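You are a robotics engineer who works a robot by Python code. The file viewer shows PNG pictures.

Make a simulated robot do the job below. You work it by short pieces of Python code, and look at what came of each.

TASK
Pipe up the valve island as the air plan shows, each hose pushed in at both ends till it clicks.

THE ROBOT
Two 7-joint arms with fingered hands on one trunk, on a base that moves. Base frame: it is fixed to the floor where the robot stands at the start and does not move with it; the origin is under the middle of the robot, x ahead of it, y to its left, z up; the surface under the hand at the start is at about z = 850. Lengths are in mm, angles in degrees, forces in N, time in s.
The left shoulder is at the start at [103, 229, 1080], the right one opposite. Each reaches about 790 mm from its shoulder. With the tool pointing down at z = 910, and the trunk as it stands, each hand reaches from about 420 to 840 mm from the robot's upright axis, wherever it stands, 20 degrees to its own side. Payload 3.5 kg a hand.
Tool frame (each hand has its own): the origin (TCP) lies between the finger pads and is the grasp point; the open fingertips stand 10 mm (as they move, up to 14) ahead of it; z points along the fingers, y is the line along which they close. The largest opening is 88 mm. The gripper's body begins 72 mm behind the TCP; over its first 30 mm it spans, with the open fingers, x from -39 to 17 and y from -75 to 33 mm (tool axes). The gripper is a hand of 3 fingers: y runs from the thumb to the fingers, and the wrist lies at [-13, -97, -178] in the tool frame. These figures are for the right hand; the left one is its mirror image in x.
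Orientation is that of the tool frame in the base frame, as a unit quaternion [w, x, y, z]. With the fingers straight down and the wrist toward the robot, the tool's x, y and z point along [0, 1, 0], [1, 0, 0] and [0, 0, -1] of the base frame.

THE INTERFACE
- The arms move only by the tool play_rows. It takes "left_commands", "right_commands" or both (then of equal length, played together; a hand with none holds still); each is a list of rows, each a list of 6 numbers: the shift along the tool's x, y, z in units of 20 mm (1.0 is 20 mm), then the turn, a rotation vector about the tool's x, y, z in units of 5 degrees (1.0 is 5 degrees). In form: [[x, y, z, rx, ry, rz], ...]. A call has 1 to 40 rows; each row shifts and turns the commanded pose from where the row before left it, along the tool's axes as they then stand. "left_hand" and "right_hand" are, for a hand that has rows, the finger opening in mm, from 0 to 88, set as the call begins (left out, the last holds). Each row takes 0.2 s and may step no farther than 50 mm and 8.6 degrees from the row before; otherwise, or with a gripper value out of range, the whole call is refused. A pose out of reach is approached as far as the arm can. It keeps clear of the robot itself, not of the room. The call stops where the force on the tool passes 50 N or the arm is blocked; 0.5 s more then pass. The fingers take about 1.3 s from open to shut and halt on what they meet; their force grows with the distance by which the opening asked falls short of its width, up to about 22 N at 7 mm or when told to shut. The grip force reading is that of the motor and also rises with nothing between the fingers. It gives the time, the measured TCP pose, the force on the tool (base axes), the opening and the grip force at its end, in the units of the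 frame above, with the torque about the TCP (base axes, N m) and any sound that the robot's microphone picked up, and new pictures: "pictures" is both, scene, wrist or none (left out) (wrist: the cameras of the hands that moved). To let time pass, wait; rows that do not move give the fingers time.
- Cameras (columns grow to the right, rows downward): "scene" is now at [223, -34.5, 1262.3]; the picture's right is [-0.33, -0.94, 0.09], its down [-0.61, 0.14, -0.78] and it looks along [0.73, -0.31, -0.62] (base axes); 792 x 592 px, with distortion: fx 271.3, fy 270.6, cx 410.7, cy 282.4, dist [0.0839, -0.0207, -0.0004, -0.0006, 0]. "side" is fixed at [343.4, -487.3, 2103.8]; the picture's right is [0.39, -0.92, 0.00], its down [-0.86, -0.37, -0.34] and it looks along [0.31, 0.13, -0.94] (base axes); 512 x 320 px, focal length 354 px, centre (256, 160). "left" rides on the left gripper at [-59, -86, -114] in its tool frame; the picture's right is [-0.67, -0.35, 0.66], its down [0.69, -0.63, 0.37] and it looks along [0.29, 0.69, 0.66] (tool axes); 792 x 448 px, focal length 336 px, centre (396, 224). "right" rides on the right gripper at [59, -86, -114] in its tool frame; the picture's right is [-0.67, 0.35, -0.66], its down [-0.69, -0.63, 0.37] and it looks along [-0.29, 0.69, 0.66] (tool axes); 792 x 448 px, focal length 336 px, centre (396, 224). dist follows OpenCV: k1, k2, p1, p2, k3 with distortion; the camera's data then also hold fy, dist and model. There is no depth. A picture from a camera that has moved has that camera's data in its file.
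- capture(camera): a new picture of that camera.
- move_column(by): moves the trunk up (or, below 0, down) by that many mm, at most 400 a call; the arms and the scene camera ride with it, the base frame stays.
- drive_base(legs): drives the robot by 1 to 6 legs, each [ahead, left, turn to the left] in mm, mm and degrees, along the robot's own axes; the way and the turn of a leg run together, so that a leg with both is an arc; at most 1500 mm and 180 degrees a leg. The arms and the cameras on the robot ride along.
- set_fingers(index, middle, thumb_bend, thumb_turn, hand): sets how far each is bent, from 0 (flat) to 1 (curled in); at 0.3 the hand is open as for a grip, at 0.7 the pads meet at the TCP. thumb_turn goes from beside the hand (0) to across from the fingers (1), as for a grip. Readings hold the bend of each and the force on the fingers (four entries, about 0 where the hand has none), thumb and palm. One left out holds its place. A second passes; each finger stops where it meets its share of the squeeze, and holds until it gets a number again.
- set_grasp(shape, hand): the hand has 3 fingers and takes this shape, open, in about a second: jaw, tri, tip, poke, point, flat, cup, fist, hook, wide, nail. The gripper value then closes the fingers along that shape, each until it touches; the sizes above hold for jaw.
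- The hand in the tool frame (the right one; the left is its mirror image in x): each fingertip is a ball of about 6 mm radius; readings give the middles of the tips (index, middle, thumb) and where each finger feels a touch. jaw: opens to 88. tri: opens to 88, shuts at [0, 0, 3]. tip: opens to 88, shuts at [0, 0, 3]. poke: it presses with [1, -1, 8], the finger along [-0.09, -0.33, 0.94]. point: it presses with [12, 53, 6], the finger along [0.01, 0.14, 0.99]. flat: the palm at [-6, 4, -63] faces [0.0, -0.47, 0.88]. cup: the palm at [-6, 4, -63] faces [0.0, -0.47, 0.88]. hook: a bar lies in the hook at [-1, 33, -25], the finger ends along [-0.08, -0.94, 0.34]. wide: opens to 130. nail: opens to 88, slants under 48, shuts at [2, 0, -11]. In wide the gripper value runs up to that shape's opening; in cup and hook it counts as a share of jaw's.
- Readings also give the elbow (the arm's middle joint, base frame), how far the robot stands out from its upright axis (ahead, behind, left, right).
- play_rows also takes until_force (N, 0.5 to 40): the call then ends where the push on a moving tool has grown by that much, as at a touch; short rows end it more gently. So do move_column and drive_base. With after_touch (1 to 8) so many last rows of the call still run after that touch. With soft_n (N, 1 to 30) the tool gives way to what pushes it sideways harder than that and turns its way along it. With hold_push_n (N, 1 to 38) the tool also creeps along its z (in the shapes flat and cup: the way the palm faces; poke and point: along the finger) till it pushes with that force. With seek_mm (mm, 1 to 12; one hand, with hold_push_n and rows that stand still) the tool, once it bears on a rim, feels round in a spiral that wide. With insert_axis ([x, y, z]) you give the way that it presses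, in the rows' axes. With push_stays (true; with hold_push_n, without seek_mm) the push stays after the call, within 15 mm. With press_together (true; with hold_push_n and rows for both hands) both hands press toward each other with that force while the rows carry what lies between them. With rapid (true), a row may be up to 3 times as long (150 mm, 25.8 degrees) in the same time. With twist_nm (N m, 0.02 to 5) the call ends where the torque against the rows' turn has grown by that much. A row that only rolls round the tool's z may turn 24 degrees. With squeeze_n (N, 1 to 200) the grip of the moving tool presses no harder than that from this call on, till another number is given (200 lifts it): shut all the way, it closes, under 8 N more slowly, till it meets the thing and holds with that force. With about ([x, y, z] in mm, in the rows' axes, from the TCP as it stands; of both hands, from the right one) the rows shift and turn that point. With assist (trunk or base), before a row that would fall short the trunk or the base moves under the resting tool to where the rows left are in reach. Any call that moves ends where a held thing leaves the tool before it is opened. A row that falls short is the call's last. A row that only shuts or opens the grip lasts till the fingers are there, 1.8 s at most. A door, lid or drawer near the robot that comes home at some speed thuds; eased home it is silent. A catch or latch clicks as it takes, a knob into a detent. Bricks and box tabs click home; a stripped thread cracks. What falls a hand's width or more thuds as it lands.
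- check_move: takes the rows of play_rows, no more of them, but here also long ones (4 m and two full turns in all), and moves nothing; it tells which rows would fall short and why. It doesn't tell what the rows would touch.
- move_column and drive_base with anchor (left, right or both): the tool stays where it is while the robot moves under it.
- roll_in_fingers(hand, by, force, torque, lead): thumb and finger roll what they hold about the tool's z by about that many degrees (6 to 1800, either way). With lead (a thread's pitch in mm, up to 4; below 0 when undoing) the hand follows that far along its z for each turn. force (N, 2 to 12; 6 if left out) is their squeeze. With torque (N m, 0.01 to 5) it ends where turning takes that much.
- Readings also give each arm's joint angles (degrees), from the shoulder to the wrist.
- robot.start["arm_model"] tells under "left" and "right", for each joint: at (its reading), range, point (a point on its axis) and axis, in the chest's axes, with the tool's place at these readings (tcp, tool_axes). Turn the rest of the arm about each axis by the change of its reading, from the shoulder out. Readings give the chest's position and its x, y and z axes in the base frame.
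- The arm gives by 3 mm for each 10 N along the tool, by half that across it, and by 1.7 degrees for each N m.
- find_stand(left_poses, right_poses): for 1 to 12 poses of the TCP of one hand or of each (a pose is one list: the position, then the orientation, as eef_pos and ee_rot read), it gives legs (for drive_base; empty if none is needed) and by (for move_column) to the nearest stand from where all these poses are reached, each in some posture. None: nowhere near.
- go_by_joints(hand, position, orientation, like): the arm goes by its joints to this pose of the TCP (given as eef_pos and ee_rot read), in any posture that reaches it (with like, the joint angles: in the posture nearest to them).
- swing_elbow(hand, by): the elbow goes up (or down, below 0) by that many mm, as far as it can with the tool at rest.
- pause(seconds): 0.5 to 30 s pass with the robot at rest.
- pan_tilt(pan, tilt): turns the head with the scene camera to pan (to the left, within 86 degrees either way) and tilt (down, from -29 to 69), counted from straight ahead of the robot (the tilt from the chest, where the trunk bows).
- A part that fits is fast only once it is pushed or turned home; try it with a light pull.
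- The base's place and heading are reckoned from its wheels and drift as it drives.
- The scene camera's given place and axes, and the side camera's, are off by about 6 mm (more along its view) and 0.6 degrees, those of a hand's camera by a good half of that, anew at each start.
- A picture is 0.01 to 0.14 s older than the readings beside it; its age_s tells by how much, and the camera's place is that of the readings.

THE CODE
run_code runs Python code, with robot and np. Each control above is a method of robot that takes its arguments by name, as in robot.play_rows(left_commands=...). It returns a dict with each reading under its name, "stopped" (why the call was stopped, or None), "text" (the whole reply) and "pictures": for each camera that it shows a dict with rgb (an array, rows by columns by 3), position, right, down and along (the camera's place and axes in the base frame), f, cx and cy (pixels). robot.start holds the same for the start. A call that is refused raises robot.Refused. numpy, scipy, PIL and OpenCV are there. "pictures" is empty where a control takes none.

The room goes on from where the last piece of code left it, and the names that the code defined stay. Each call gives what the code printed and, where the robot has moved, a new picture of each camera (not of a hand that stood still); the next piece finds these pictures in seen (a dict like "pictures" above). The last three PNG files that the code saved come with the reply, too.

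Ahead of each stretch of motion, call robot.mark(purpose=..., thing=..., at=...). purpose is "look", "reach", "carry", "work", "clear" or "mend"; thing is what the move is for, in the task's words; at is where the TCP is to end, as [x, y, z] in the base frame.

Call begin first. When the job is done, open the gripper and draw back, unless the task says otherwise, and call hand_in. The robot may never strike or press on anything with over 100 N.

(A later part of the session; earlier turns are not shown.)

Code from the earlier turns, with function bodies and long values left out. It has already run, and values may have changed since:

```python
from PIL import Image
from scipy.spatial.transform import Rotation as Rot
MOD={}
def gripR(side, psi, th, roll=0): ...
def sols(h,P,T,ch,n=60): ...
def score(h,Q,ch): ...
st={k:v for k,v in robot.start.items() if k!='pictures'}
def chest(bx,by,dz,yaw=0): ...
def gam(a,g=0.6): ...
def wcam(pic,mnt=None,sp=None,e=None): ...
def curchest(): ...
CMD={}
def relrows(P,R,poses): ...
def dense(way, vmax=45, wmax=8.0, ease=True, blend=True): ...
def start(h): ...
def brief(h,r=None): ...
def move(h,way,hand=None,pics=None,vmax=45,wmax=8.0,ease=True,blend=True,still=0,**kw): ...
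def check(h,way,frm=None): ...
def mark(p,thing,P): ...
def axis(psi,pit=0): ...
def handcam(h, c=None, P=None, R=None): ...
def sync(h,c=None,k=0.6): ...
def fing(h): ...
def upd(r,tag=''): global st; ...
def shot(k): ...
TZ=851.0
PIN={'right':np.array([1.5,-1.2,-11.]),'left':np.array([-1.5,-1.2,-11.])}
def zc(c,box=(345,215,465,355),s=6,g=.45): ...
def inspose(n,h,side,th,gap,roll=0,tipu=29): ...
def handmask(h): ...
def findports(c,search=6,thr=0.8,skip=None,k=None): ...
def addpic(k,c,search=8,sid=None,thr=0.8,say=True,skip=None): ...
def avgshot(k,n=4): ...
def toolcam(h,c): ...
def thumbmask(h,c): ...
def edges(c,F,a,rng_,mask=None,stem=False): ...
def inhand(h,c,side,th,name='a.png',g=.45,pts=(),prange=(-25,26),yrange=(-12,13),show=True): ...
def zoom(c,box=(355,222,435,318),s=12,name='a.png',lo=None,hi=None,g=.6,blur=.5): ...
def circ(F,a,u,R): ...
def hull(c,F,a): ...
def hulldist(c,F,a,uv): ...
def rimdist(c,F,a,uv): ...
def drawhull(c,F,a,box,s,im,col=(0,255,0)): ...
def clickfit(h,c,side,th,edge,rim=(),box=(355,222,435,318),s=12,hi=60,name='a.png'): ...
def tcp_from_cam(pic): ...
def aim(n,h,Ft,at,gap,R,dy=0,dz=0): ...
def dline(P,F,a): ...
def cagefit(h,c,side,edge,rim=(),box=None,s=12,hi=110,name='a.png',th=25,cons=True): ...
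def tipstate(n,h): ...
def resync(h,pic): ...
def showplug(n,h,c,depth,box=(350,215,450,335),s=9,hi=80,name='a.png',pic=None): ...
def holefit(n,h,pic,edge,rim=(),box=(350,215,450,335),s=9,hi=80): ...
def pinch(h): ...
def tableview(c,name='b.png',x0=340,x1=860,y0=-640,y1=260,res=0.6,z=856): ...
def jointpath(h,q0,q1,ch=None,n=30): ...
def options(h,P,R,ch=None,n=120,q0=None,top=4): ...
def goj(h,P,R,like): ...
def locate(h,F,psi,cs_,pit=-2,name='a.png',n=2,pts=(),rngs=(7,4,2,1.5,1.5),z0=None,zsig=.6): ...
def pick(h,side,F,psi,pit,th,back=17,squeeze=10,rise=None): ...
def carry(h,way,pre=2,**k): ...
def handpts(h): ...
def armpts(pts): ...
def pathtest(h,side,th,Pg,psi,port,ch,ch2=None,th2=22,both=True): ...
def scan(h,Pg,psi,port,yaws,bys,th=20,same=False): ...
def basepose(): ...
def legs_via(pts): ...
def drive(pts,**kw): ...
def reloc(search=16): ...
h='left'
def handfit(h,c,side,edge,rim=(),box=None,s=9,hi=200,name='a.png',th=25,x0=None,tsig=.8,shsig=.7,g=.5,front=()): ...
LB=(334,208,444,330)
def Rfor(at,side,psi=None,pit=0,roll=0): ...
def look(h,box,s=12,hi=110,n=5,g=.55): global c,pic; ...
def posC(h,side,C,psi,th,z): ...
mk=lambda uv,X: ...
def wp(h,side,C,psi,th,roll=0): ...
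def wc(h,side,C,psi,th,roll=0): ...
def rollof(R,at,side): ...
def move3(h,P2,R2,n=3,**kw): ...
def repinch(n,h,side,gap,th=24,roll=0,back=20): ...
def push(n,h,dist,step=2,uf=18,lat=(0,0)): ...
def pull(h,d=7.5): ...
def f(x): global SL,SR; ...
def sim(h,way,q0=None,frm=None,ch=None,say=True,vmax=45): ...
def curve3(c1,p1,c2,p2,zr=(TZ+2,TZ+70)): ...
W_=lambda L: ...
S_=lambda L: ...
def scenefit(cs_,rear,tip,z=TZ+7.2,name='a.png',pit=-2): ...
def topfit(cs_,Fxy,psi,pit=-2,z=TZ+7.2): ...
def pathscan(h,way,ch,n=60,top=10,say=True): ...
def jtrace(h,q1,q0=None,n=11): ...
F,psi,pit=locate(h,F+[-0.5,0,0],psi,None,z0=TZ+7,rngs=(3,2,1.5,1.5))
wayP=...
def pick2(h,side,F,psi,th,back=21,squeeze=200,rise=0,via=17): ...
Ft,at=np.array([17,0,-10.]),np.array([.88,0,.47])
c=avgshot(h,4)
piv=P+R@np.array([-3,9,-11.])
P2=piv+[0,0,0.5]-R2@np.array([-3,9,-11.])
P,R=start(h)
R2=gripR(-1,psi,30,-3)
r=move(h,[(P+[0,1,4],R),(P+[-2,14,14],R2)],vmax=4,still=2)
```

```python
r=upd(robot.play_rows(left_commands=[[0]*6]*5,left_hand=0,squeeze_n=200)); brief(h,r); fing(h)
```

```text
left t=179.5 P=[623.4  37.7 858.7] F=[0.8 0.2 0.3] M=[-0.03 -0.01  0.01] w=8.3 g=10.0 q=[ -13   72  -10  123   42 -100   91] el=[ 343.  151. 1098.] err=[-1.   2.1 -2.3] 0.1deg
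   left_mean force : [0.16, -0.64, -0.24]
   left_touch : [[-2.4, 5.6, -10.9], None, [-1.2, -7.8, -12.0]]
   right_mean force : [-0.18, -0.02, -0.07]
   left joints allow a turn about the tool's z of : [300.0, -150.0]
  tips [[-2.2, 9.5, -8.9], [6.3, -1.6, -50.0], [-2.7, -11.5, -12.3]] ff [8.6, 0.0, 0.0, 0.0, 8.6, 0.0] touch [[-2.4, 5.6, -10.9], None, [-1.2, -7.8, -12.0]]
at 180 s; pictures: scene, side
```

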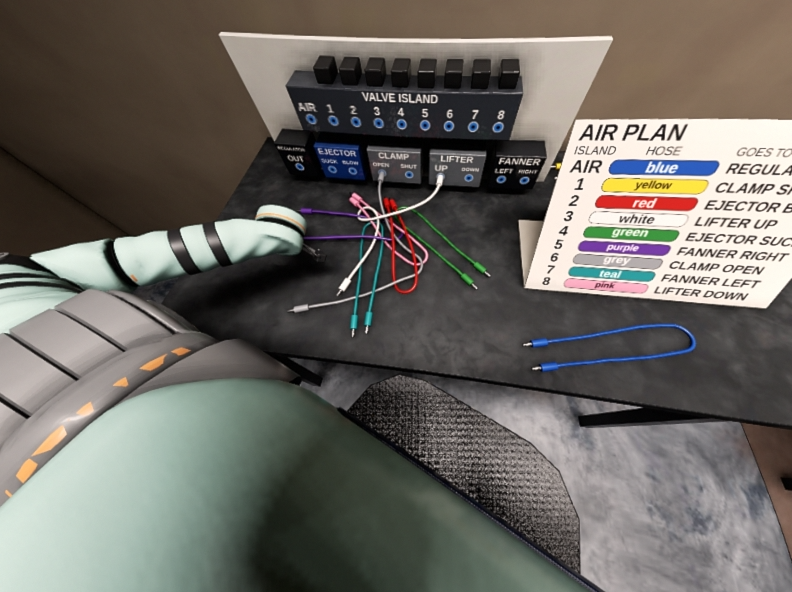

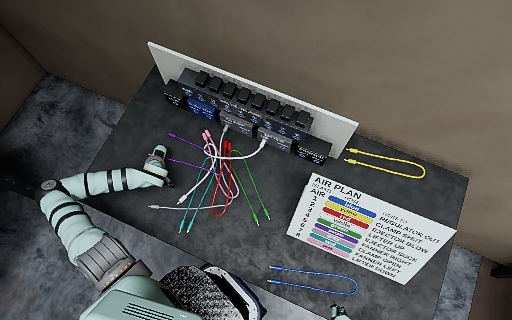

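```python
P,R=sync(h,shot(h),0.7); z0=(P+R@PIN[h])[2]-TZ; print(z0)
mark('mend','purple hose',P-[0,0,z0-4])
rows=relrows(P,R,[(P-[0,0,d],R) for d in (0.3*z0,0.55*z0,z0-5.5,z0-4,z0-2.8)])+[[0]*6]
r=upd(robot.play_rows(left_commands=rows)); CMD[h]=(P-[0,0,z0-2.8],R); brief(h,r); fing(h)
for i in range(3):
    if st['left_gripper_width']<2: break
    r=upd(robot.play_rows(left_commands=[[0]*6]*4,left_hand=0,squeeze_n=200)); brief(h); print(st['left_mean force']); fing(h)
```

```text
17.170008505483793
left t=181.2 P=[624.6  35.8 848.9] F=[1.6 1.8 9.3] M=[-0.04 -0.05  0.05] w=8.6 g=21.8 q=[-13  71 -12 121  39 -98  91] el=[ 342.  148. 1090.] err=[ 0.5 -1.5  3.8] 0.2deg
   left_touch : [[-4.2, 4.9, -10.5], None, [-1.8, -7.3, -13.4]]
   left joints allow a turn about the tool's z of : [300.0, -150.0]
  tips [[-3.6, 7.2, -11.5], [7.2, -2.3, -49.3], [-0.3, -11.4, -12.7]] ff [26.4, 0.0, 0.0, 0.1, 18.6, 0.0] touch [[-4.2, 4.9, -10.5], None, [-1.8, -7.3, -13.4]]
left t=182.2 P=[624.4  36.4 846.6] F=[ 0.6 -1.   6.3] M=[-0.08 -0.01  0.04] w=8.6 g=21.5 q=[-12  71 -12 121  39 -98  91] el=[ 342.  148. 1090.] err=[ 0.3 -0.9  1.5] 0.2deg
[0.64, -0.82, 6.39]
  tips [[-2.7, 7.6, -10.6], [7.2, -2.3, -49.3], [-0.7, -10.6, -13.4]] ff [26.8, 0.0, 0.1, 0.0, 20.3, 0.0] touch [[-3.0, 5.0, -9.8], None, [-1.1, -8.1, -12.9]]
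left t=183.1 P=[624.4  36.3 846.4] F=[ 1.  -2.3  5.9] M=[-0.04 -0.04  0.01] w=8.7 g=22.2 q=[-12  71 -12 121  39 -98  91] el=[ 342.  148. 1090.] err=[ 0.3 -1.   1.3] 0.2deg
[0.63, -0.7, 6.45]
  tips [[-2.7, 7.6, -10.6], [7.2, -2.3, -49.3], [-0.7, -10.6, -13.4]] ff [27.1, 0.0, 0.0, 0.0, 20.7, 0.0] touch [[-3.0, 4.9, -10.1], None, [-1.0, -7.8, -13.4]]
left t=184.1 P=[624.3  36.3 846.5] F=[ 0.6 -1.3  6.5] M=[-0.08  0.01 -0.02] w=8.6 g=22.0 q=[-12  71 -12 121  39 -98  91] el=[ 342.  148. 1090.] err=[ 0.2 -1.   1.4] 0.2deg
[0.38, -1.24, 6.09]
  tips [[-2.7, 7.6, -10.6], [7.2, -2.3, -49.3], [-2.0, -10.7, -13.3]] ff [26.6, 0.0, 0.0, 0.0, 20.8, 0.0] touch [[-2.1, 5.7, -11.2], None, [-1.6, -7.7, -12.9]]
at 184 s; pictures: scene, left, side
```

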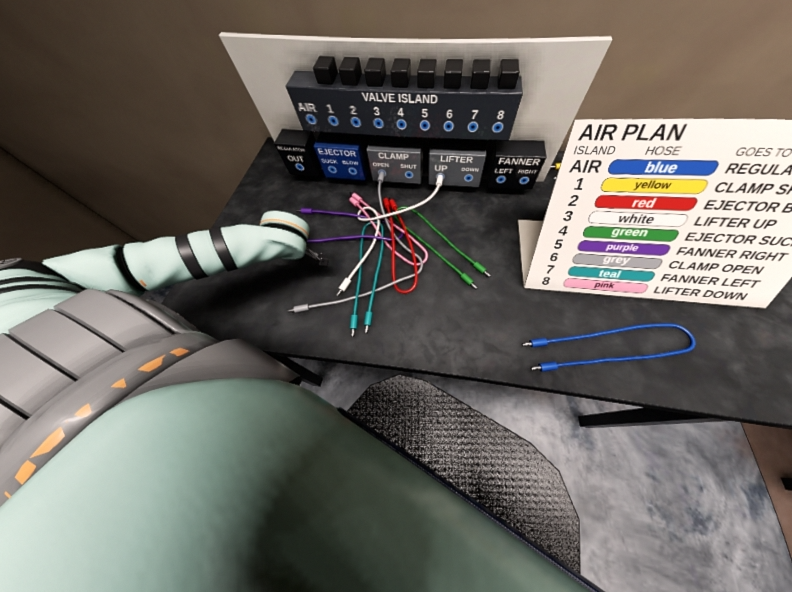

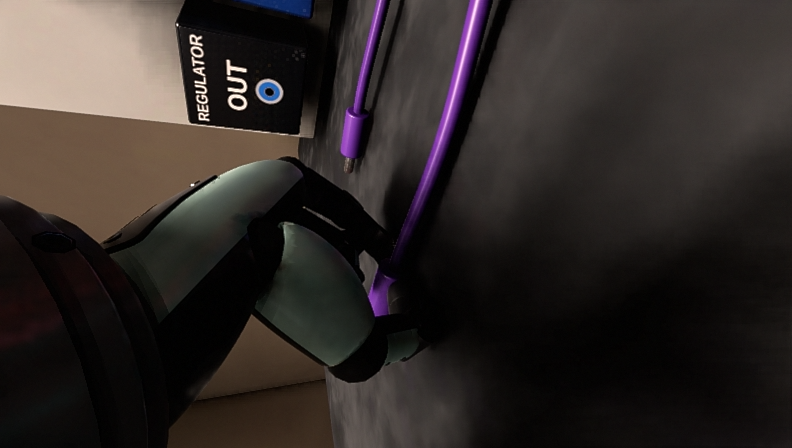

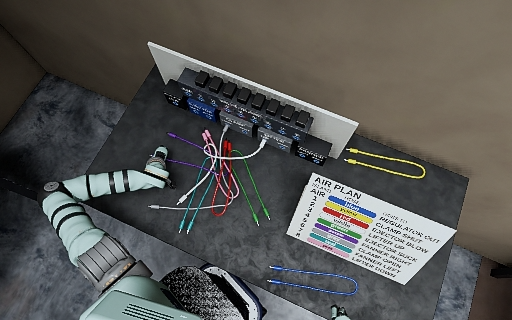

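```python
P,R=sync(h,shot(h),1.0)
wayS=[wp(h,-1,[615,90,880],100,30,-2),wp(h,-1,[520,50,930],135,28),wp(h,-1,[450,-80,950],172,26),wp(h,-1,[435,-220,945],205,24),wp(h,-1,[475,-350,900],230,22),wp(h,-1,[482,-365,862],232,22)]
print(check(h,wayS)); _=sim(h,wayS)
mark('carry','purple hose',wayS[-1][0])
r=carry(h,wayS[:1],pre=2,vmax=18)
cs_=wcam(addpic('scene',avgshot('scene',4))); tableview(cs_,'b.png',x0=400,x1=830,y0=-480,y1=170,res=0.55)
```

```text
("left hand would fall short: row 9, 10, 11, 12, 13, 14, 15, 16, 17, 18, 19 (row 9: the arm would meet the robot's body; short by 11.0 mm and 2.0 degrees; another posture of the arm reaches the last pose; with assist the robot looks for a place from which the rows are in reach)", 19)
0 q [-26  79   0 119  44 -88  89] minscore 24 lim 24 arm 133 hand 28 body 283
1 q [ -22   89   -1  135   95 -136  151] minscore 9 lim 9 arm 173 hand 53 body 245
2 q [ 117   98 -144  141  118  -99  169] minscore -134 lim 3 arm 232 hand 97 body 218
3 q [ 116   50 -144  117  161  -72  169] minscore -155 lim 3 arm 215 hand 83 body 175
4 q [ 113   45 -144  122  161  -26  169] minscore -166 lim 3 arm 219 hand 26 body 119
5 q [ 106   42 -141  115  161  -25  169] minscore -170 lim 3 arm 180 hand -11 body 130
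rows 7
left t=185.9 P=[614.4  96.5 870.8] F=[ 0.   0.1 -0.4] M=[ 0.03  0.   -0.01] w=7.6 g=10.2 q=[-26  80   0 120  42 -88  90] el=[ 326.  169. 1145.] err=[-0.9 -0.5 -0.5] 0.7deg
   left_touch : [[-1.4, 5.9, -9.9], None, [-1.8, -8.3, -13.7]]
   left joints allow a turn about the tool's z of : [50.0, -160.0]
  tips [[-2.5, 8.2, -10.0], [7.2, -2.3, -49.3], [-1.3, -11.7, -13.0]] ff [7.6, 0.0, 0.0, 0.1, 7.9, 0.0] touch [[-1.4, 5.9, -9.9], None, [-1.8, -8.3, -13.7]]
scene 16 ports; offset [ 0.   0.3 -0.2] spread [0.  0.4 0.2] ncc 0.92
at 186 s; pictures: scene, left, side, b.png
```

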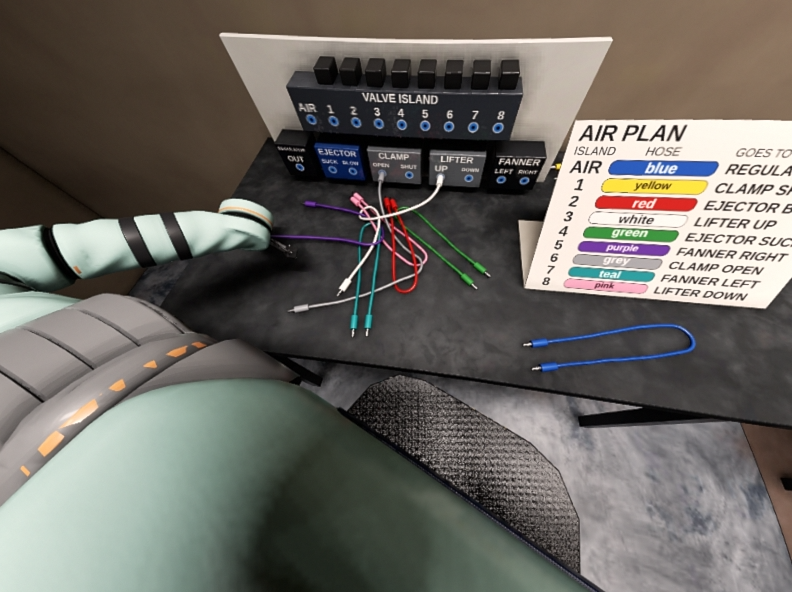

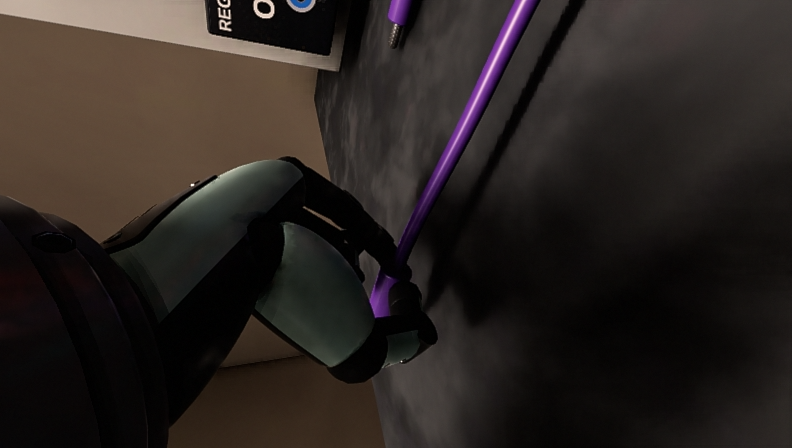

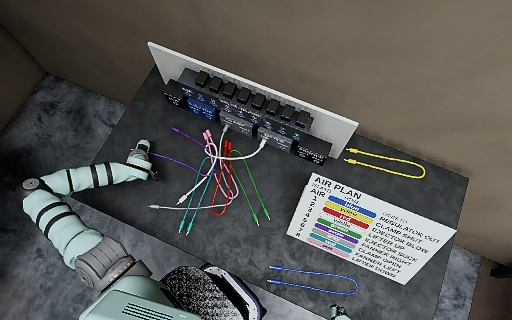

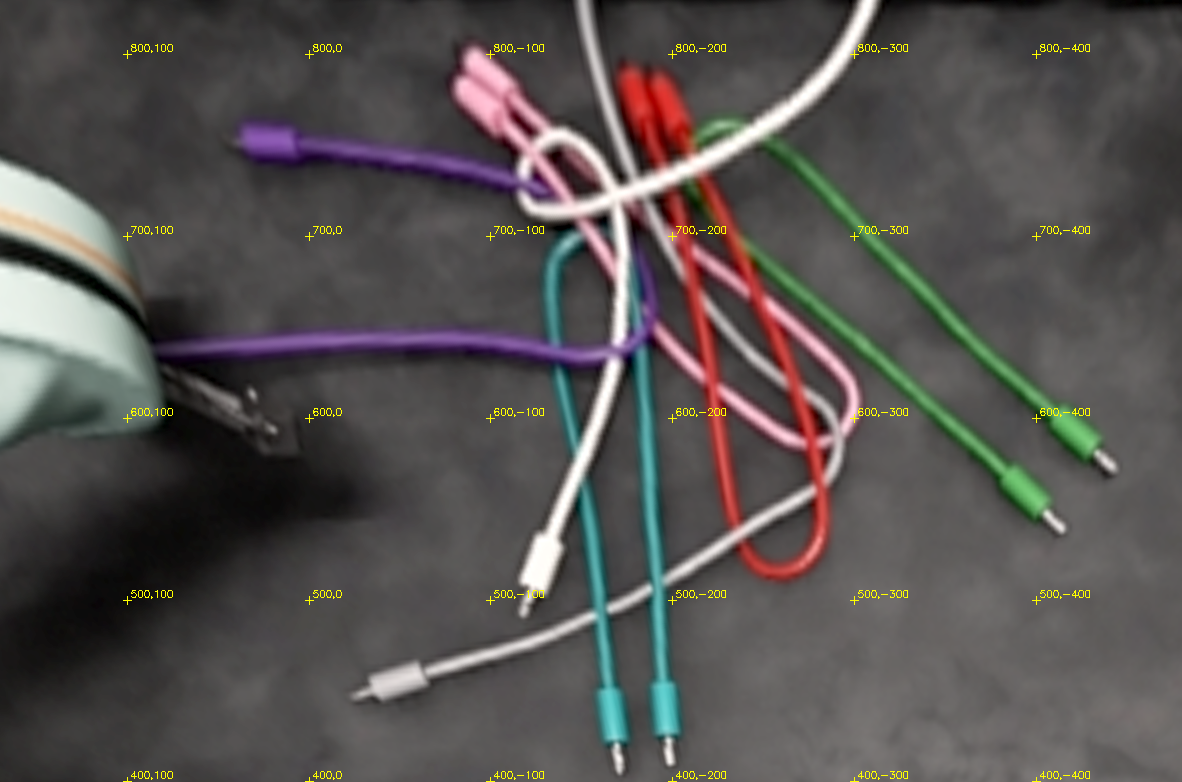

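```python
wayS=[wp(h,-1,[615,90,880],100,30,-2),wp(h,-1,[520,50,930],130,28),wp(h,-1,[445,-70,950],165,26),wp(h,-1,[430,-210,945],198,24),wp(h,-1,[465,-340,900],222,22),wp(h,-1,[475,-360,862],225,22)]
for bp in [(30,-330,-22),(-20,-330,-22),(-20,-400,-22),(30,-430,-22),(30,-430,-5),(-20,-330,0),(60,-480,-10),(100,-520,-10)]:
    print(bp); pathscan(h,wayS,chest(bp[0],bp[1],130,bp[2]),n=100,top=14)
```

```text
(30, -330, -22)
1 score -210 start [ 68  -1 106 101 133  56  86] end [ 77  37 -89  71 -98 115 -25] seg [18, -125, -209, 16, 48] hand [53, 96, 109, 62, 24]
-1 score -166 start [ -1  63   0  99  42 -90  64] end [ 105   42 -139   97  161  -49  169] seg [26, -108, -125, -165, -166] hand [53, 96, 93, 29, -8]
(-20, -330, -22)
1 score 7 start [  75   88 -113   88 -157   58 -116] end [ 81  32 -95  52 -98 122 -41] seg [9, 17, 34, 42, 32] hand [53, 96, 107, 62, 24]
-1 score -167 start [ 18  78 -30  87  49 -77  73] end [ 100   42 -134   85  161  -59  169] seg [32, -99, -120, -166, -166] hand [53, 96, 96, 29, -9]
(-20, -400, -22)
1 score 13 start [  83   88 -133   80 -151   40 -108] end [ 79  44 -96  66 -97 117 -39] seg [13, 16, 30, 42, 46] hand [53, 96, 107, 62, 24]
-1 score -117 start [ 23  27  48  80  11 -78   0] end [  97  -12  136   66  -77 -120  159] seg [41, 20, -111, -117, 11] hand [53, 96, 108, 62, 24]
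(30, -430, -22)
1 score 4 start [  22   99  -60   89 -160   49 -124] end [ 76  54 -94  86 -96 109 -26] seg [4, 9, 20, 32, 52] hand [53, 96, 107, 62, 24]
-1 score -146 start [ 30  99 -69  89  45 -48  84] end [ 105   51 -144   99  161  -57  169] seg [34, -99, -131, -144, -146] hand [53, 96, 92, 35, 1]
(30, -430, -5)
1 score 15 start [  88   71 -131   76 -149   41 -114] end [  83   26  -96   60 -103  122  -43] seg [14, 17, 31, 40, 40] hand [53, 96, 107, 62, 24]
-1 score -156 start [ 32  64 -30  76  43 -70  49] end [ 105   31 -136   86  161  -63  169] seg [35, 3, -105, -154, -156] hand [53, 96, 107, 38, -1]
(-20, -330, 0)
1 score -170 start [  82   53 -107   64 -148   58 -134] end [  98   -1 -115   29  -79  125  -57] seg [20, 26, 35, -137, -170] hand [53, 96, 107, 74, 74]
-1 score -174 start [ 44  29  -9  63  18 -81  34] end [ 104  -20  144   42  -81 -113  169] seg [35, 5, -151, -166, -173] hand [53, 96, 93, 79, 40]
(60, -480, -10)
1 score 7 start [  74   88 -116   81 -157   39 -117] end [  78   46  -94   84 -103  115  -31] seg [8, 11, 25, 34, 49] hand [53, 96, 107, 62, 24]
-1 score -138 start [ 11  51  12  80  35 -73  24] end [ 110   39 -144   99  161  -55  169] seg [40, 3, -119, -138, -130] hand [53, 96, 101, 42, 10]
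(100, -520, -10)
1 score 6 start [  36   95  -72   83 -158   39 -129] end [  79   55 -100   98  -98  105  -24] seg [5, 6, 15, 24, 46] hand [53, 96, 107, 62, 24]
-1 score -133 start [  8  87 -31  82  46 -47  56] end [ 105   46 -144  101  161  -62  169] seg [38, 5, -128, -133, -131] hand [53, 96, 96, 42, 6]
at 186 s; pictures: none, as the robot has not moved
```

```python
print(basepose(),st['left_joint angles'])
chB=chest(-20,-400,130,basepose()[2])
for ps in (105,120):
  for roll in (0,-20,-35,-50):
    w=wp(h,-1,[465,25,935],ps,28,roll); Q,pts=sols(h,*w,chB,150); sc=score(h,Q,chB); Qm=Q[(Q[:,5]<0)&(sc>10)]
    if len(Qm)==0: print(ps,roll,'none'); continue
    o=np.argsort(np.abs(Qm[:,5])); j=np.argmin(np.abs(Qm[:,1]-85)+0.3*np.abs(Qm[:,0]-10))
    print(ps,roll,Qm[o[0]].round().astype(int),'near',Qm[j].round().astype(int))
```

```text
(np.float64(131.87588788406399), np.float64(-327.1879704860412), np.float64(-22.54326293887165)) [-26.3, 79.7, -0.5, 119.8, 42.4, -88.5, 89.9]
105 0 [-34 135 -17 122  49 -54 126] near [-37  86  17 122  59 -91  91]
105 -20 [ 62 -11 110 131  18 -69 -67] near [-42  92   7 127  34 -94 120]
105 -35 [ -4  -4  46 129  -2 -53   9] near [ -33   86   -7  127   17 -105  134]
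105 -50 [-16   1  34 124 -37 -36  48] near [ -22   84  -26  123    9 -121  153]
120 0 [100  13 135 121 -25 -37 -94] near [ -23   86    7  119   71 -110  107]
120 -20 [ 87  -2 132 127  12 -44 -95] near [ -22   81   -1  125   50 -119  124]
120 -35 [  79  -11  131  127   40  -41 -102] near [ -15   84  -19  125   41 -130  146]
120 -50 [ -4  -8  38 122 -53 -45  52] near [  -9   79  -30  121   34 -145  162]
at 186 s; pictures: none, as the robot has not moved
```

```python
for bp in [(0,-327,-22.6),(-30,-350,-22.6),(-30,-380,-30)]:
  for cap in (140,155):
    ch=chest(bp[0],bp[1],130,bp[2]); d=np.array([bp[0]-132,bp[1]+327,0])
    w0=wp(h,-1,np.array([615,80,915])+d,118,28); Q,_=sols(h,*w0,ch,80); Q=Q[Q[:,5]<0]; q0=Q[np.argmin(np.abs(Q-st['left_joint angles']).sum(1))]
    print(bp,cap); _=sim(h,[wp(h,-1,[445,-70,935],cap-8,24),wp(h,-1,[425,-200,925],cap,22),wp(h,-1,[435,-290,864],cap+5,20)],q0=q0,frm=w0,ch=ch)
```

```text
(0, -327, -22.6) 140
0 q [  67   88  -87  132  106 -131  169] minscore -99 lim 3 arm 183 hand 82 body 235
1 q [ 121   41 -144  121  120  -79  169] minscore -102 lim 3 arm 251 hand 89 body 223
2 q [ 114   21 -142  101  132  -75  169] minscore -101 lim 3 arm 193 hand 27 body 184
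(0, -327, -22.6) 155
0 q [ 114   74 -144  125  108  -97  167] minscore -99 lim 3 arm 177 hand 82 body 262
1 q [ 119   42 -144  115  132  -81  169] minscore -105 lim 3 arm 251 hand 89 body 230
2 q [ 113   21 -144   95  146  -76  169] minscore -103 lim 3 arm 192 hand 27 body 186
(-30, -350, -22.6) 140
0 q [  28   82  -39  126  110 -152  165] minscore 7 lim 7 arm 189 hand 84 body 270
1 q [ 117   49 -143  119  115  -85  168] minscore -99 lim 3 arm 229 hand 88 body 248
2 q [ 111   27 -142   99  128  -77  166] minscore 4 lim 4 arm 192 hand 27 body 208
(-30, -350, -22.6) 155
0 q [  72   88  -91  120  113 -127  169] minscore -99 lim 3 arm 188 hand 84 body 296
1 q [ 117   48 -144  113  128  -84  169] minscore 3 lim 3 arm 246 hand 88 body 251
2 q [ 110   28 -142   93  141  -80  169] minscore 3 lim 3 arm 190 hand 27 body 214
(-30, -380, -30) 140
0 q [   9   10   34  130   28 -155   75] minscore 5 lim 5 arm 78 hand 84 body 92
1 q [  18   -9   20  127    4 -159   88] minscore 3 lim 5 arm 77 hand 88 body -7
2 q [  19  -12   11  110    8 -161  116] minscore -11 lim 3 arm 77 hand 27 body -21
(-30, -380, -30) 155
0 q [   5   95  -22  124  112 -136  167] minscore 5 lim 5 arm 217 hand 84 body 302
1 q [ 113   69 -144  119  121  -91  169] minscore -110 lim 3 arm 241 hand 88 body 277
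2 q [ 107   44 -144  102  133  -78  169] minscore -110 lim 3 arm 191 hand 27 body 255
at 186 s; pictures: none, as the robot has not moved
```

```python
import inspect, time
cs_=avgshot('scene',6)
Image.fromarray(gam(cs_['rgb'],.75)).resize((1584,1184),Image.BICUBIC).save('a.png')
cl=avgshot('left',4); Image.fromarray(gam(cl['rgb'],.7)).resize((1584,896),Image.BICUBIC).save('b.png')
csd=avgshot('side',6); Image.fromarray(gam(csd['rgb'],.8)).resize((1536,960),Image.BICUBIC).save('c.png')
```

```text
at 186 s; pictures: a.png, b.png, c.png
```

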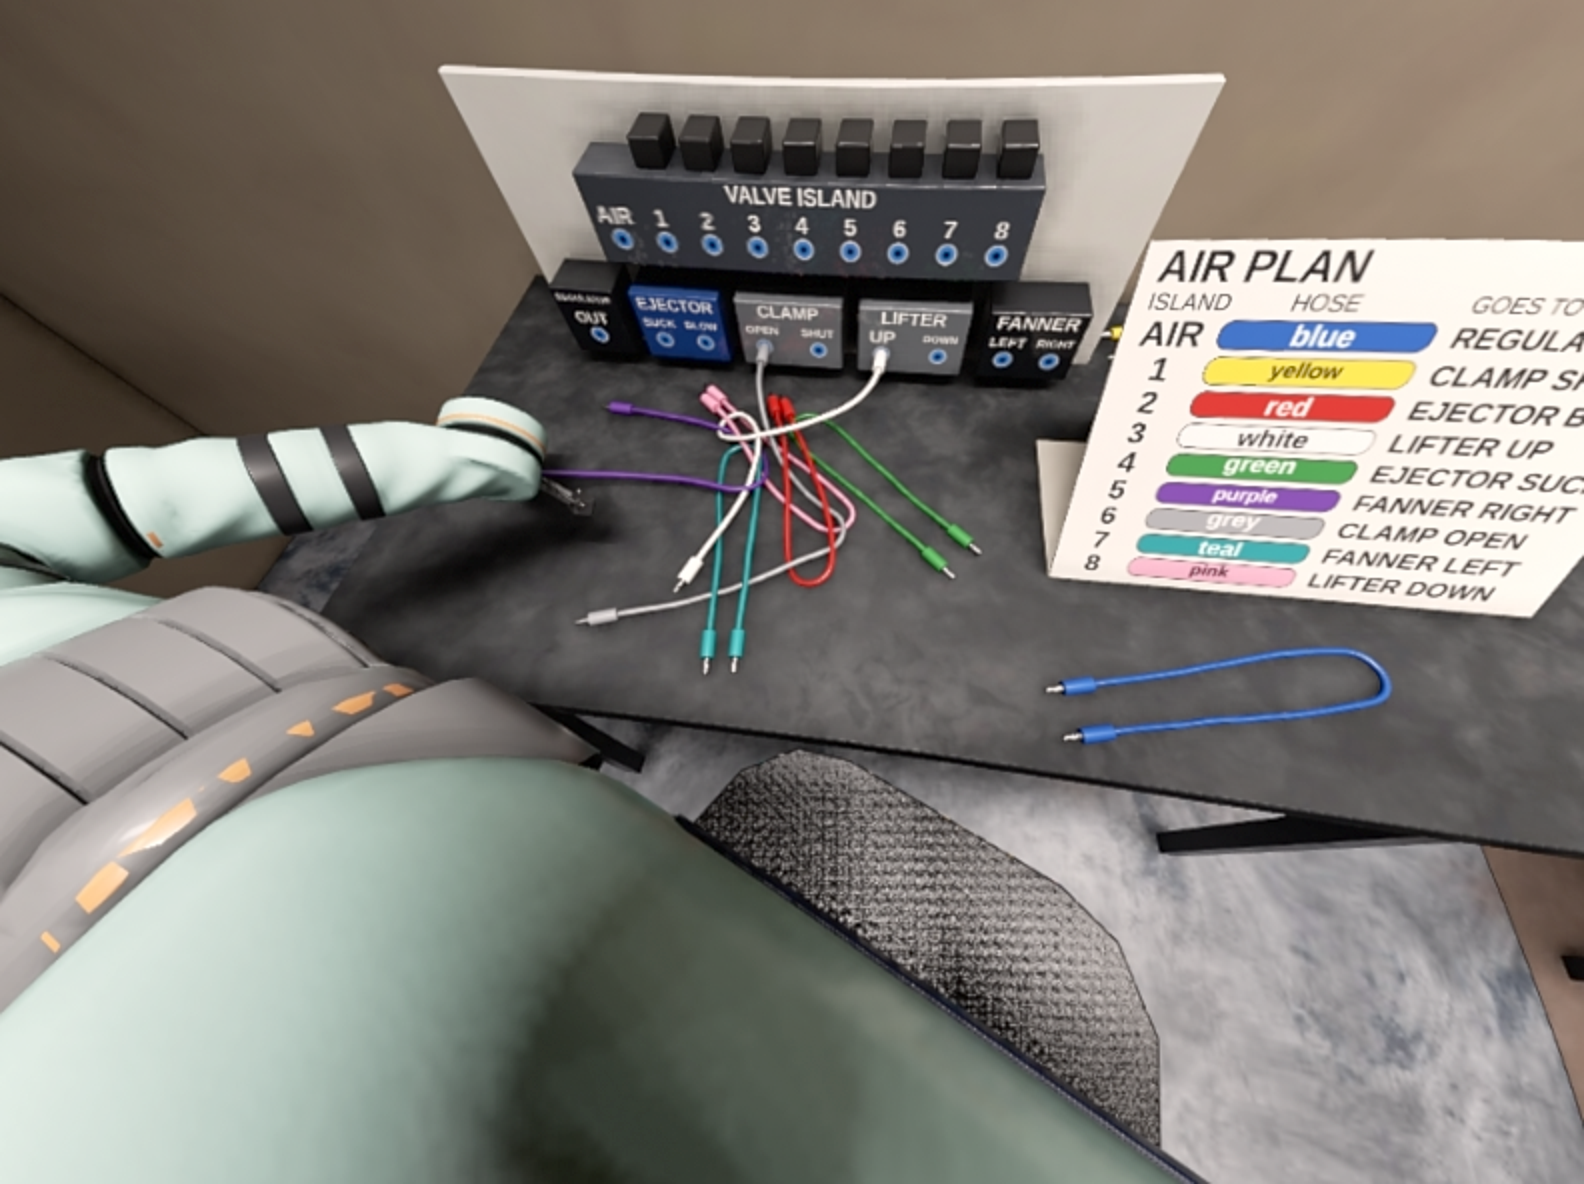

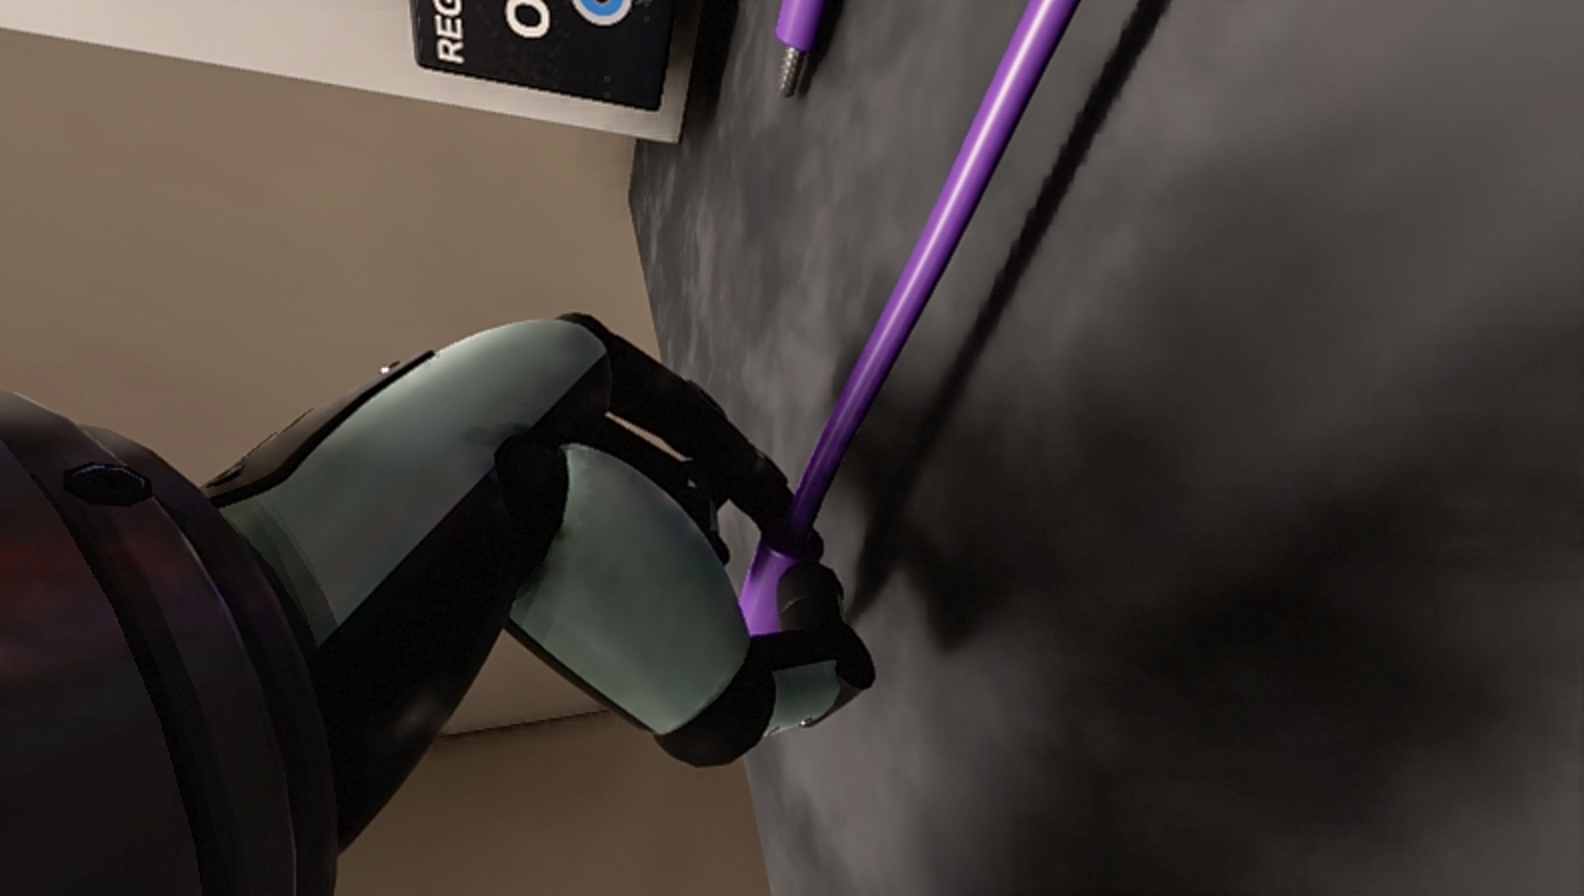

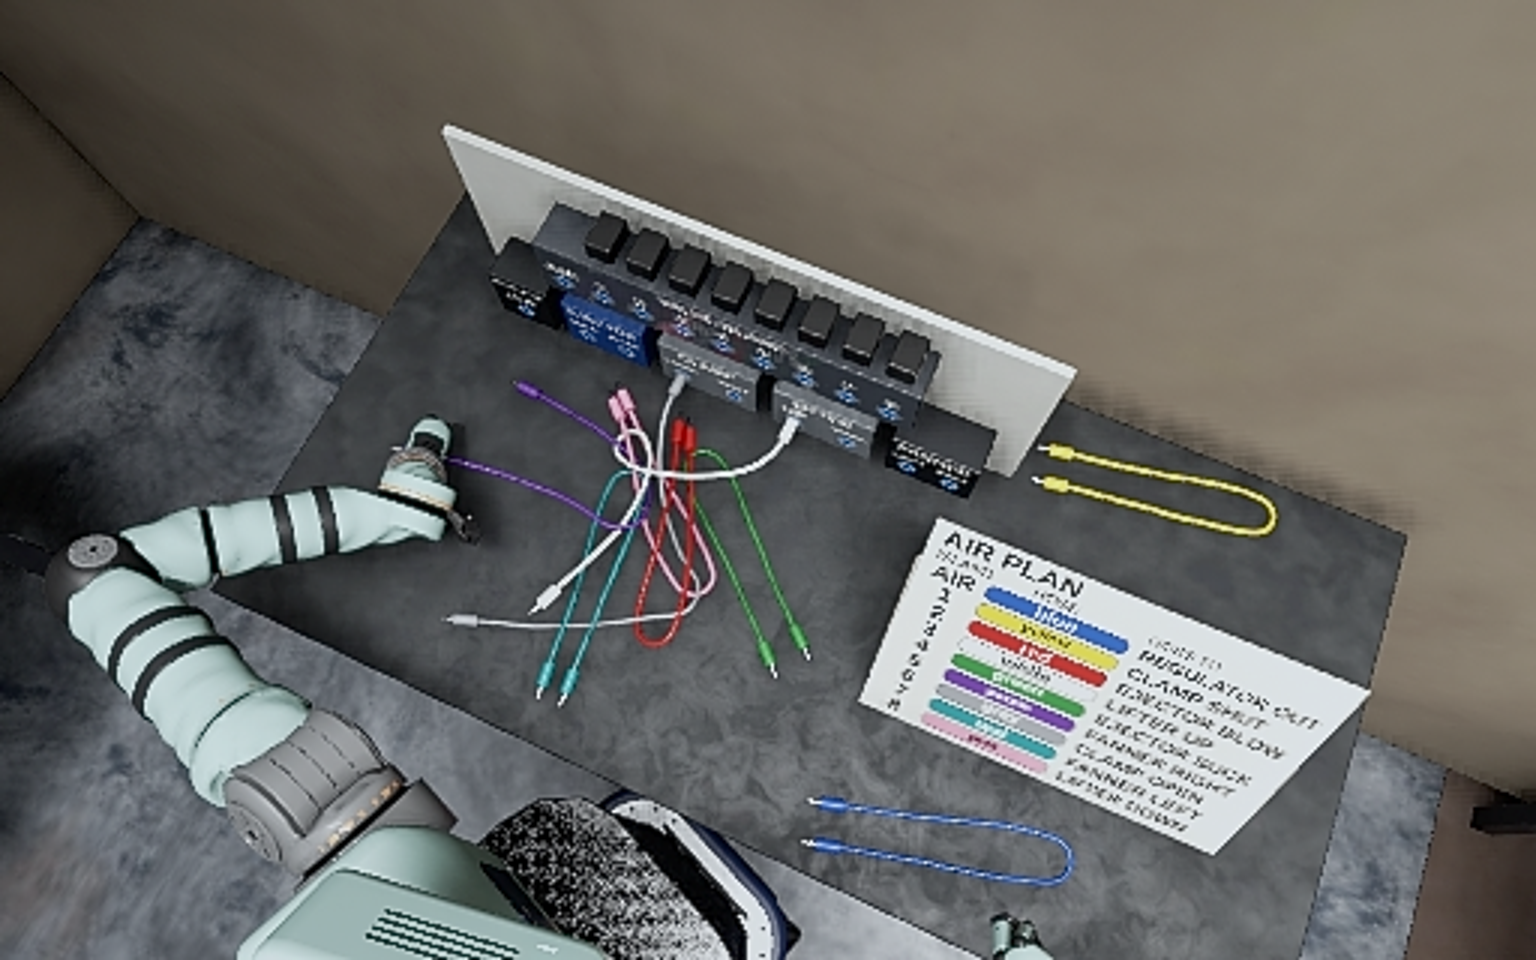

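```python
pic_s=addpic('scene',cs_); cw_=wcam(pic_s)
Image.fromarray(zoom(cs_,(340,185,440,275),13,None,hi=255,g=.7)).save('a.png')
tableview(cw_,'b.png',380,860,-560,200,0.55)
```

```text
scene 16 ports; offset [ 0.   0.3 -0.2] spread [0.  0.4 0.2] ncc 0.92 
at 186 s; pictures: a.png, b.png
```

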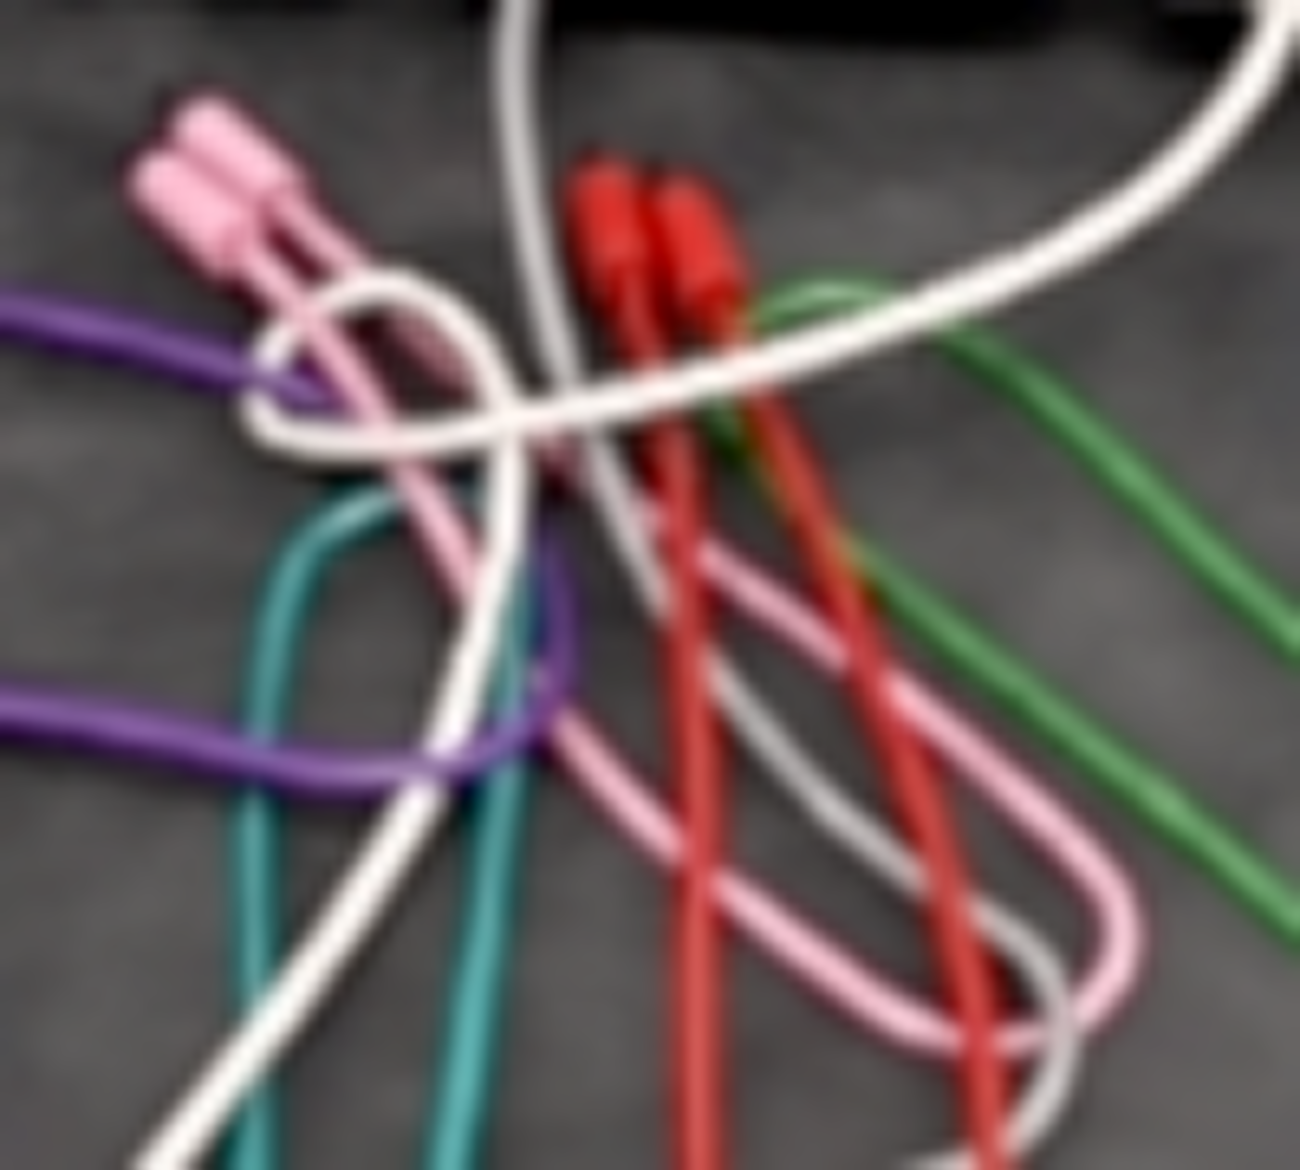

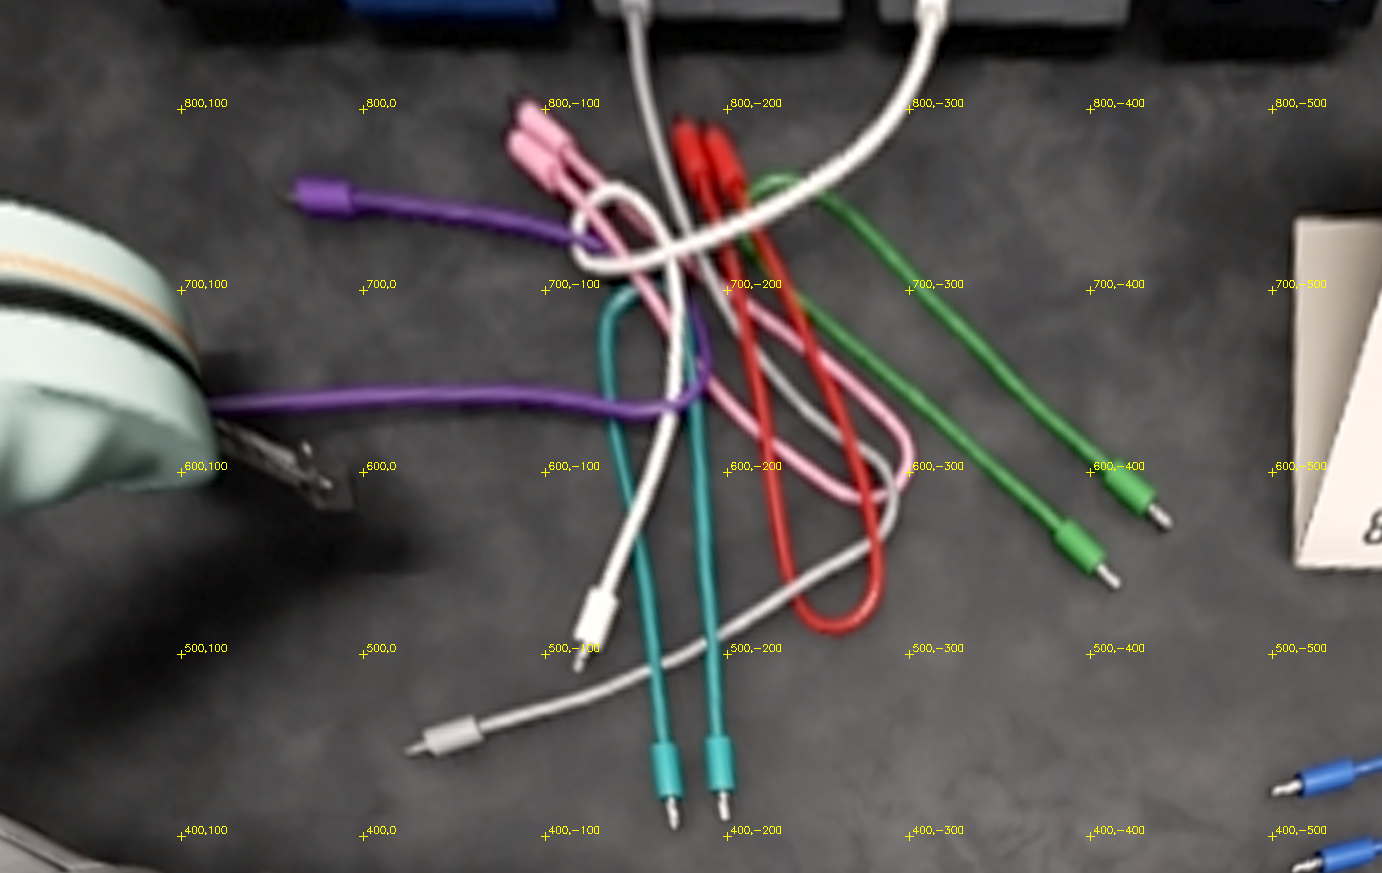

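```python
h='left'
print(MOD[h]['lim'])
ch=curchest()
def bestsc(h,P,R,ch,sg,n=40):
    Q,_=sols(h,P,R,ch,n); Q=Q[Q[:,5]*sg>0] if len(Q) else Q
    if len(Q)==0: return -99,None
    s=score(h,Q,ch); return s.max(),Q[s.argmax()]
t0=time.time()
for (x,y) in [(500,-40),(480,-220),(520,-320),(470,-330),(560,-330)]:
    for th in (0,15,30):
        print((x,y),th,[ (psi,int(bestsc(h,*wp(h,-1,(x,y,TZ+12),psi,th),ch,-1)[0])) for psi in (120,135,150,165,180,195)])
print(time.time()-t0)
```

```text
[[ -66.  170.]
 [ -23.  147.]
 [-147.  147.]
 [   2.  144.]
 [-164.  164.]
 [-164.  164.]
 [-172.  172.]]
(500, -40) 0 [(120, 4), (135, -99), (150, 3), (165, 5), (180, 3), (195, 13)]
(500, -40) 15 [(120, -99), (135, 4), (150, 3), (165, 7), (180, 16), (195, 19)]
(500, -40) 30 [(120, 7), (135, 11), (150, 10), (165, 12), (180, 19), (195, 22)]
(480, -220) 0 [(120, 3), (135, 6), (150, 9), (165, 13), (180, 6), (195, 21)]
(480, -220) 15 [(120, 7), (135, 3), (150, 17), (165, -99), (180, 23), (195, 4)]
(480, -220) 30 [(120, 3), (135, 18), (150, 3), (165, 22), (180, 18), (195, 3)]
(520, -320) 0 [(120, 3), (135, 3), (150, 30), (165, 32), (180, 31), (195, 27)]
(520, -320) 15 [(120, 13), (135, 10), (150, 15), (165, 8), (180, -99), (195, 3)]
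(520, -320) 30 [(120, 6), (135, 8), (150, 18), (165, 9), (180, 5), (195, 7)]
(470, -330) 0 [(120, 16), (135, 14), (150, -99), (165, 14), (180, 29), (195, 27)]
(470, -330) 15 [(120, 5), (135, 3), (150, 3), (165, 28), (180, 20), (195, 20)]
(470, -330) 30 [(120, 7), (135, 3), (150, 14), (165, 10), (180, 8), (195, 8)]
(560, -330) 0 [(120, 10), (135, 8), (150, 23), (165, 28), (180, 3), (195, 23)]
(560, -330) 15 [(120, 3), (135, 3), (150, 3), (165, 13), (180, 18), (195, 16)]
(560, -330) 30 [(120, 10), (135, 9), (150, 7), (165, 12), (180, 6), (195, 5)]
8.435486555099487
at 186 s; pictures: none, as the robot has not moved
```

```python
t0=time.time()
for (x,y) in [(480,-220),(520,-300),(470,-300)]:
  for th in (10,30,45):
    o=[]
    for psi in (120,135,150,165):
        way=[wp(h,-1,(560,20,930),110,(30+th)/2),wp(h,-1,(500,-120,930),(115+psi)/2,th),wp(h,-1,(x,y,TZ+12),psi,th)]
        q,out=sim(h,way,say=False); o.append((psi,int(min(a for a,b in out)),q.round().astype(int).tolist() if min(a for a,b in out)>0 else ''))
    print((x,y),th,o)
print(time.time()-t0)
```

```text
(480, -220) 10 [(120, -193, ''), (135, -192, ''), (150, -195, ''), (165, -198, '')]
(480, -220) 30 [(120, -113, ''), (135, -112, ''), (150, -111, ''), (165, -114, '')]
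(480, -220) 45 [(120, -109, ''), (135, -99, ''), (150, -99, ''), (165, -99, '')]
(520, -300) 10 [(120, -228, ''), (135, -233, ''), (150, -235, ''), (165, -237, '')]
(520, -300) 30 [(120, -111, ''), (135, -111, ''), (150, -111, ''), (165, -114, '')]
(520, -300) 45 [(120, -109, ''), (135, -99, ''), (150, -99, ''), (165, -107, '')]
(470, -300) 10 [(120, -237, ''), (135, -236, ''), (150, -239, ''), (165, -241, '')]
(470, -300) 30 [(120, -112, ''), (135, -111, ''), (150, -111, ''), (165, -114, '')]
(470, -300) 45 [(120, -109, ''), (135, -99, ''), (150, -99, ''), (165, -107, '')]
7.77725887298584
at 186 s; pictures: none, as the robot has not moved
```

```python
t0=time.time()
def swing(th=25,z=TZ+10):
    return [wp(h,-1,(600,70,z),108,th),wp(h,-1,(530,30,915),125,th),wp(h,-1,(455,-70,950),155,th),wp(h,-1,(445,-210,960),185,th),wp(h,-1,(490,-340,960),220,th),wp(h,-1,(580,-430,950),255,th),wp(h,-1,(660,-460,935),295,th)]
for b in [(-20,-400,-22),(30,-430,-5),(40,-350,-15),(60,-480,0),(0,-300,-30),(80,-430,-15)]:
    print(b); pathscan(h,swing(),chest(b[0],b[1],130,b[2]),n=50,top=6)
print(time.time()-t0)
```

```text
(-20, -400, -22)
1 score -163 start [  35   89  -65   82 -154   60 -130] end [ 84  32 -80  17 -71 108   2] seg [9, 10, 26, 36, -120, -162] hand [41, 86, 114, 114, 62, 39]
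-1 score -217 start [  9  74 -17  80  51 -74  68] end [ 65  59 -86  80 161 -16 169] seg [41, 3, -107, -159, -204, -216] hand [41, 86, 114, 92, 41, 10]
(30, -430, -5)
1 score -403 start [ 33  17  34  77 139  82 144] end [104 -20 140 109  48 161 169] seg [30, 17, -156, -204, -310, -402] hand [41, 86, 113, 109, 105, 57]
-1 score -216 start [ 27  54 -16  77  41 -82  52] end [ 74  42 -92  73 161 -23 169] seg [40, 17, -155, -172, -204, -215] hand [41, 86, 110, 91, 41, 9]
(40, -350, -15)
1 score -154 start [  74   85 -110   98 -160   66 -111] end [ 88  13 -87   8 -66 106   4] seg [5, 12, 23, 40, -109, -153] hand [41, 86, 114, 114, 63, 36]
-1 score -217 start [ 20  75 -34  97  53 -87  85] end [ 68  47 -89  84 161  -5 169] seg [29, -99, -106, -173, -209, -217] hand [41, 86, 115, 82, 35, 13]
(60, -480, 0)
1 score -161 start [  92   65 -141   74 -139   34 -105] end [ 88   4 -96   5 -70 119 -15] seg [13, 15, 25, 37, -103, -161] hand [41, 86, 114, 114, 65, 27]
-1 score -186 start [ 28  51 -12  73  39 -77  41] end [110 -19 144  72 -41 -99 169] seg [46, 19, -139, -185, -147, -182] hand [41, 86, 113, 101, 91, 51]
(0, -300, -30)
1 score -132 start [  61   97 -103  102 -160   67 -106] end [ 83  28 -83  13 -66 102   8] seg [4, 10, 22, 40, -100, -131] hand [41, 86, 114, 114, 67, 35]
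-1 score -217 start [  -4   48   15  100   40 -102   66] end [ 59  58 -80  86 161  -2 169] seg [23, -105, -120, -175, -210, -217] hand [41, 86, 113, 80, 35, 14]
(80, -430, -15)
1 score -183 start [ 72   6 116  98 133  57  79] end [ 84  39 -90  51 -60  87  19] seg [22, 8, -156, -182, 42, 30] hand [41, 86, 117, 114, 66, 36]
-1 score -214 start [ 41  96 -78  99  49 -59  94] end [ 73  62 -99 104 161   2 169] seg [25, -99, -120, -155, -201, -214] hand [41, 86, 115, 98, 44, 18]
3.8488664627075195
at 186 s; pictures: none, as the robot has not moved
```

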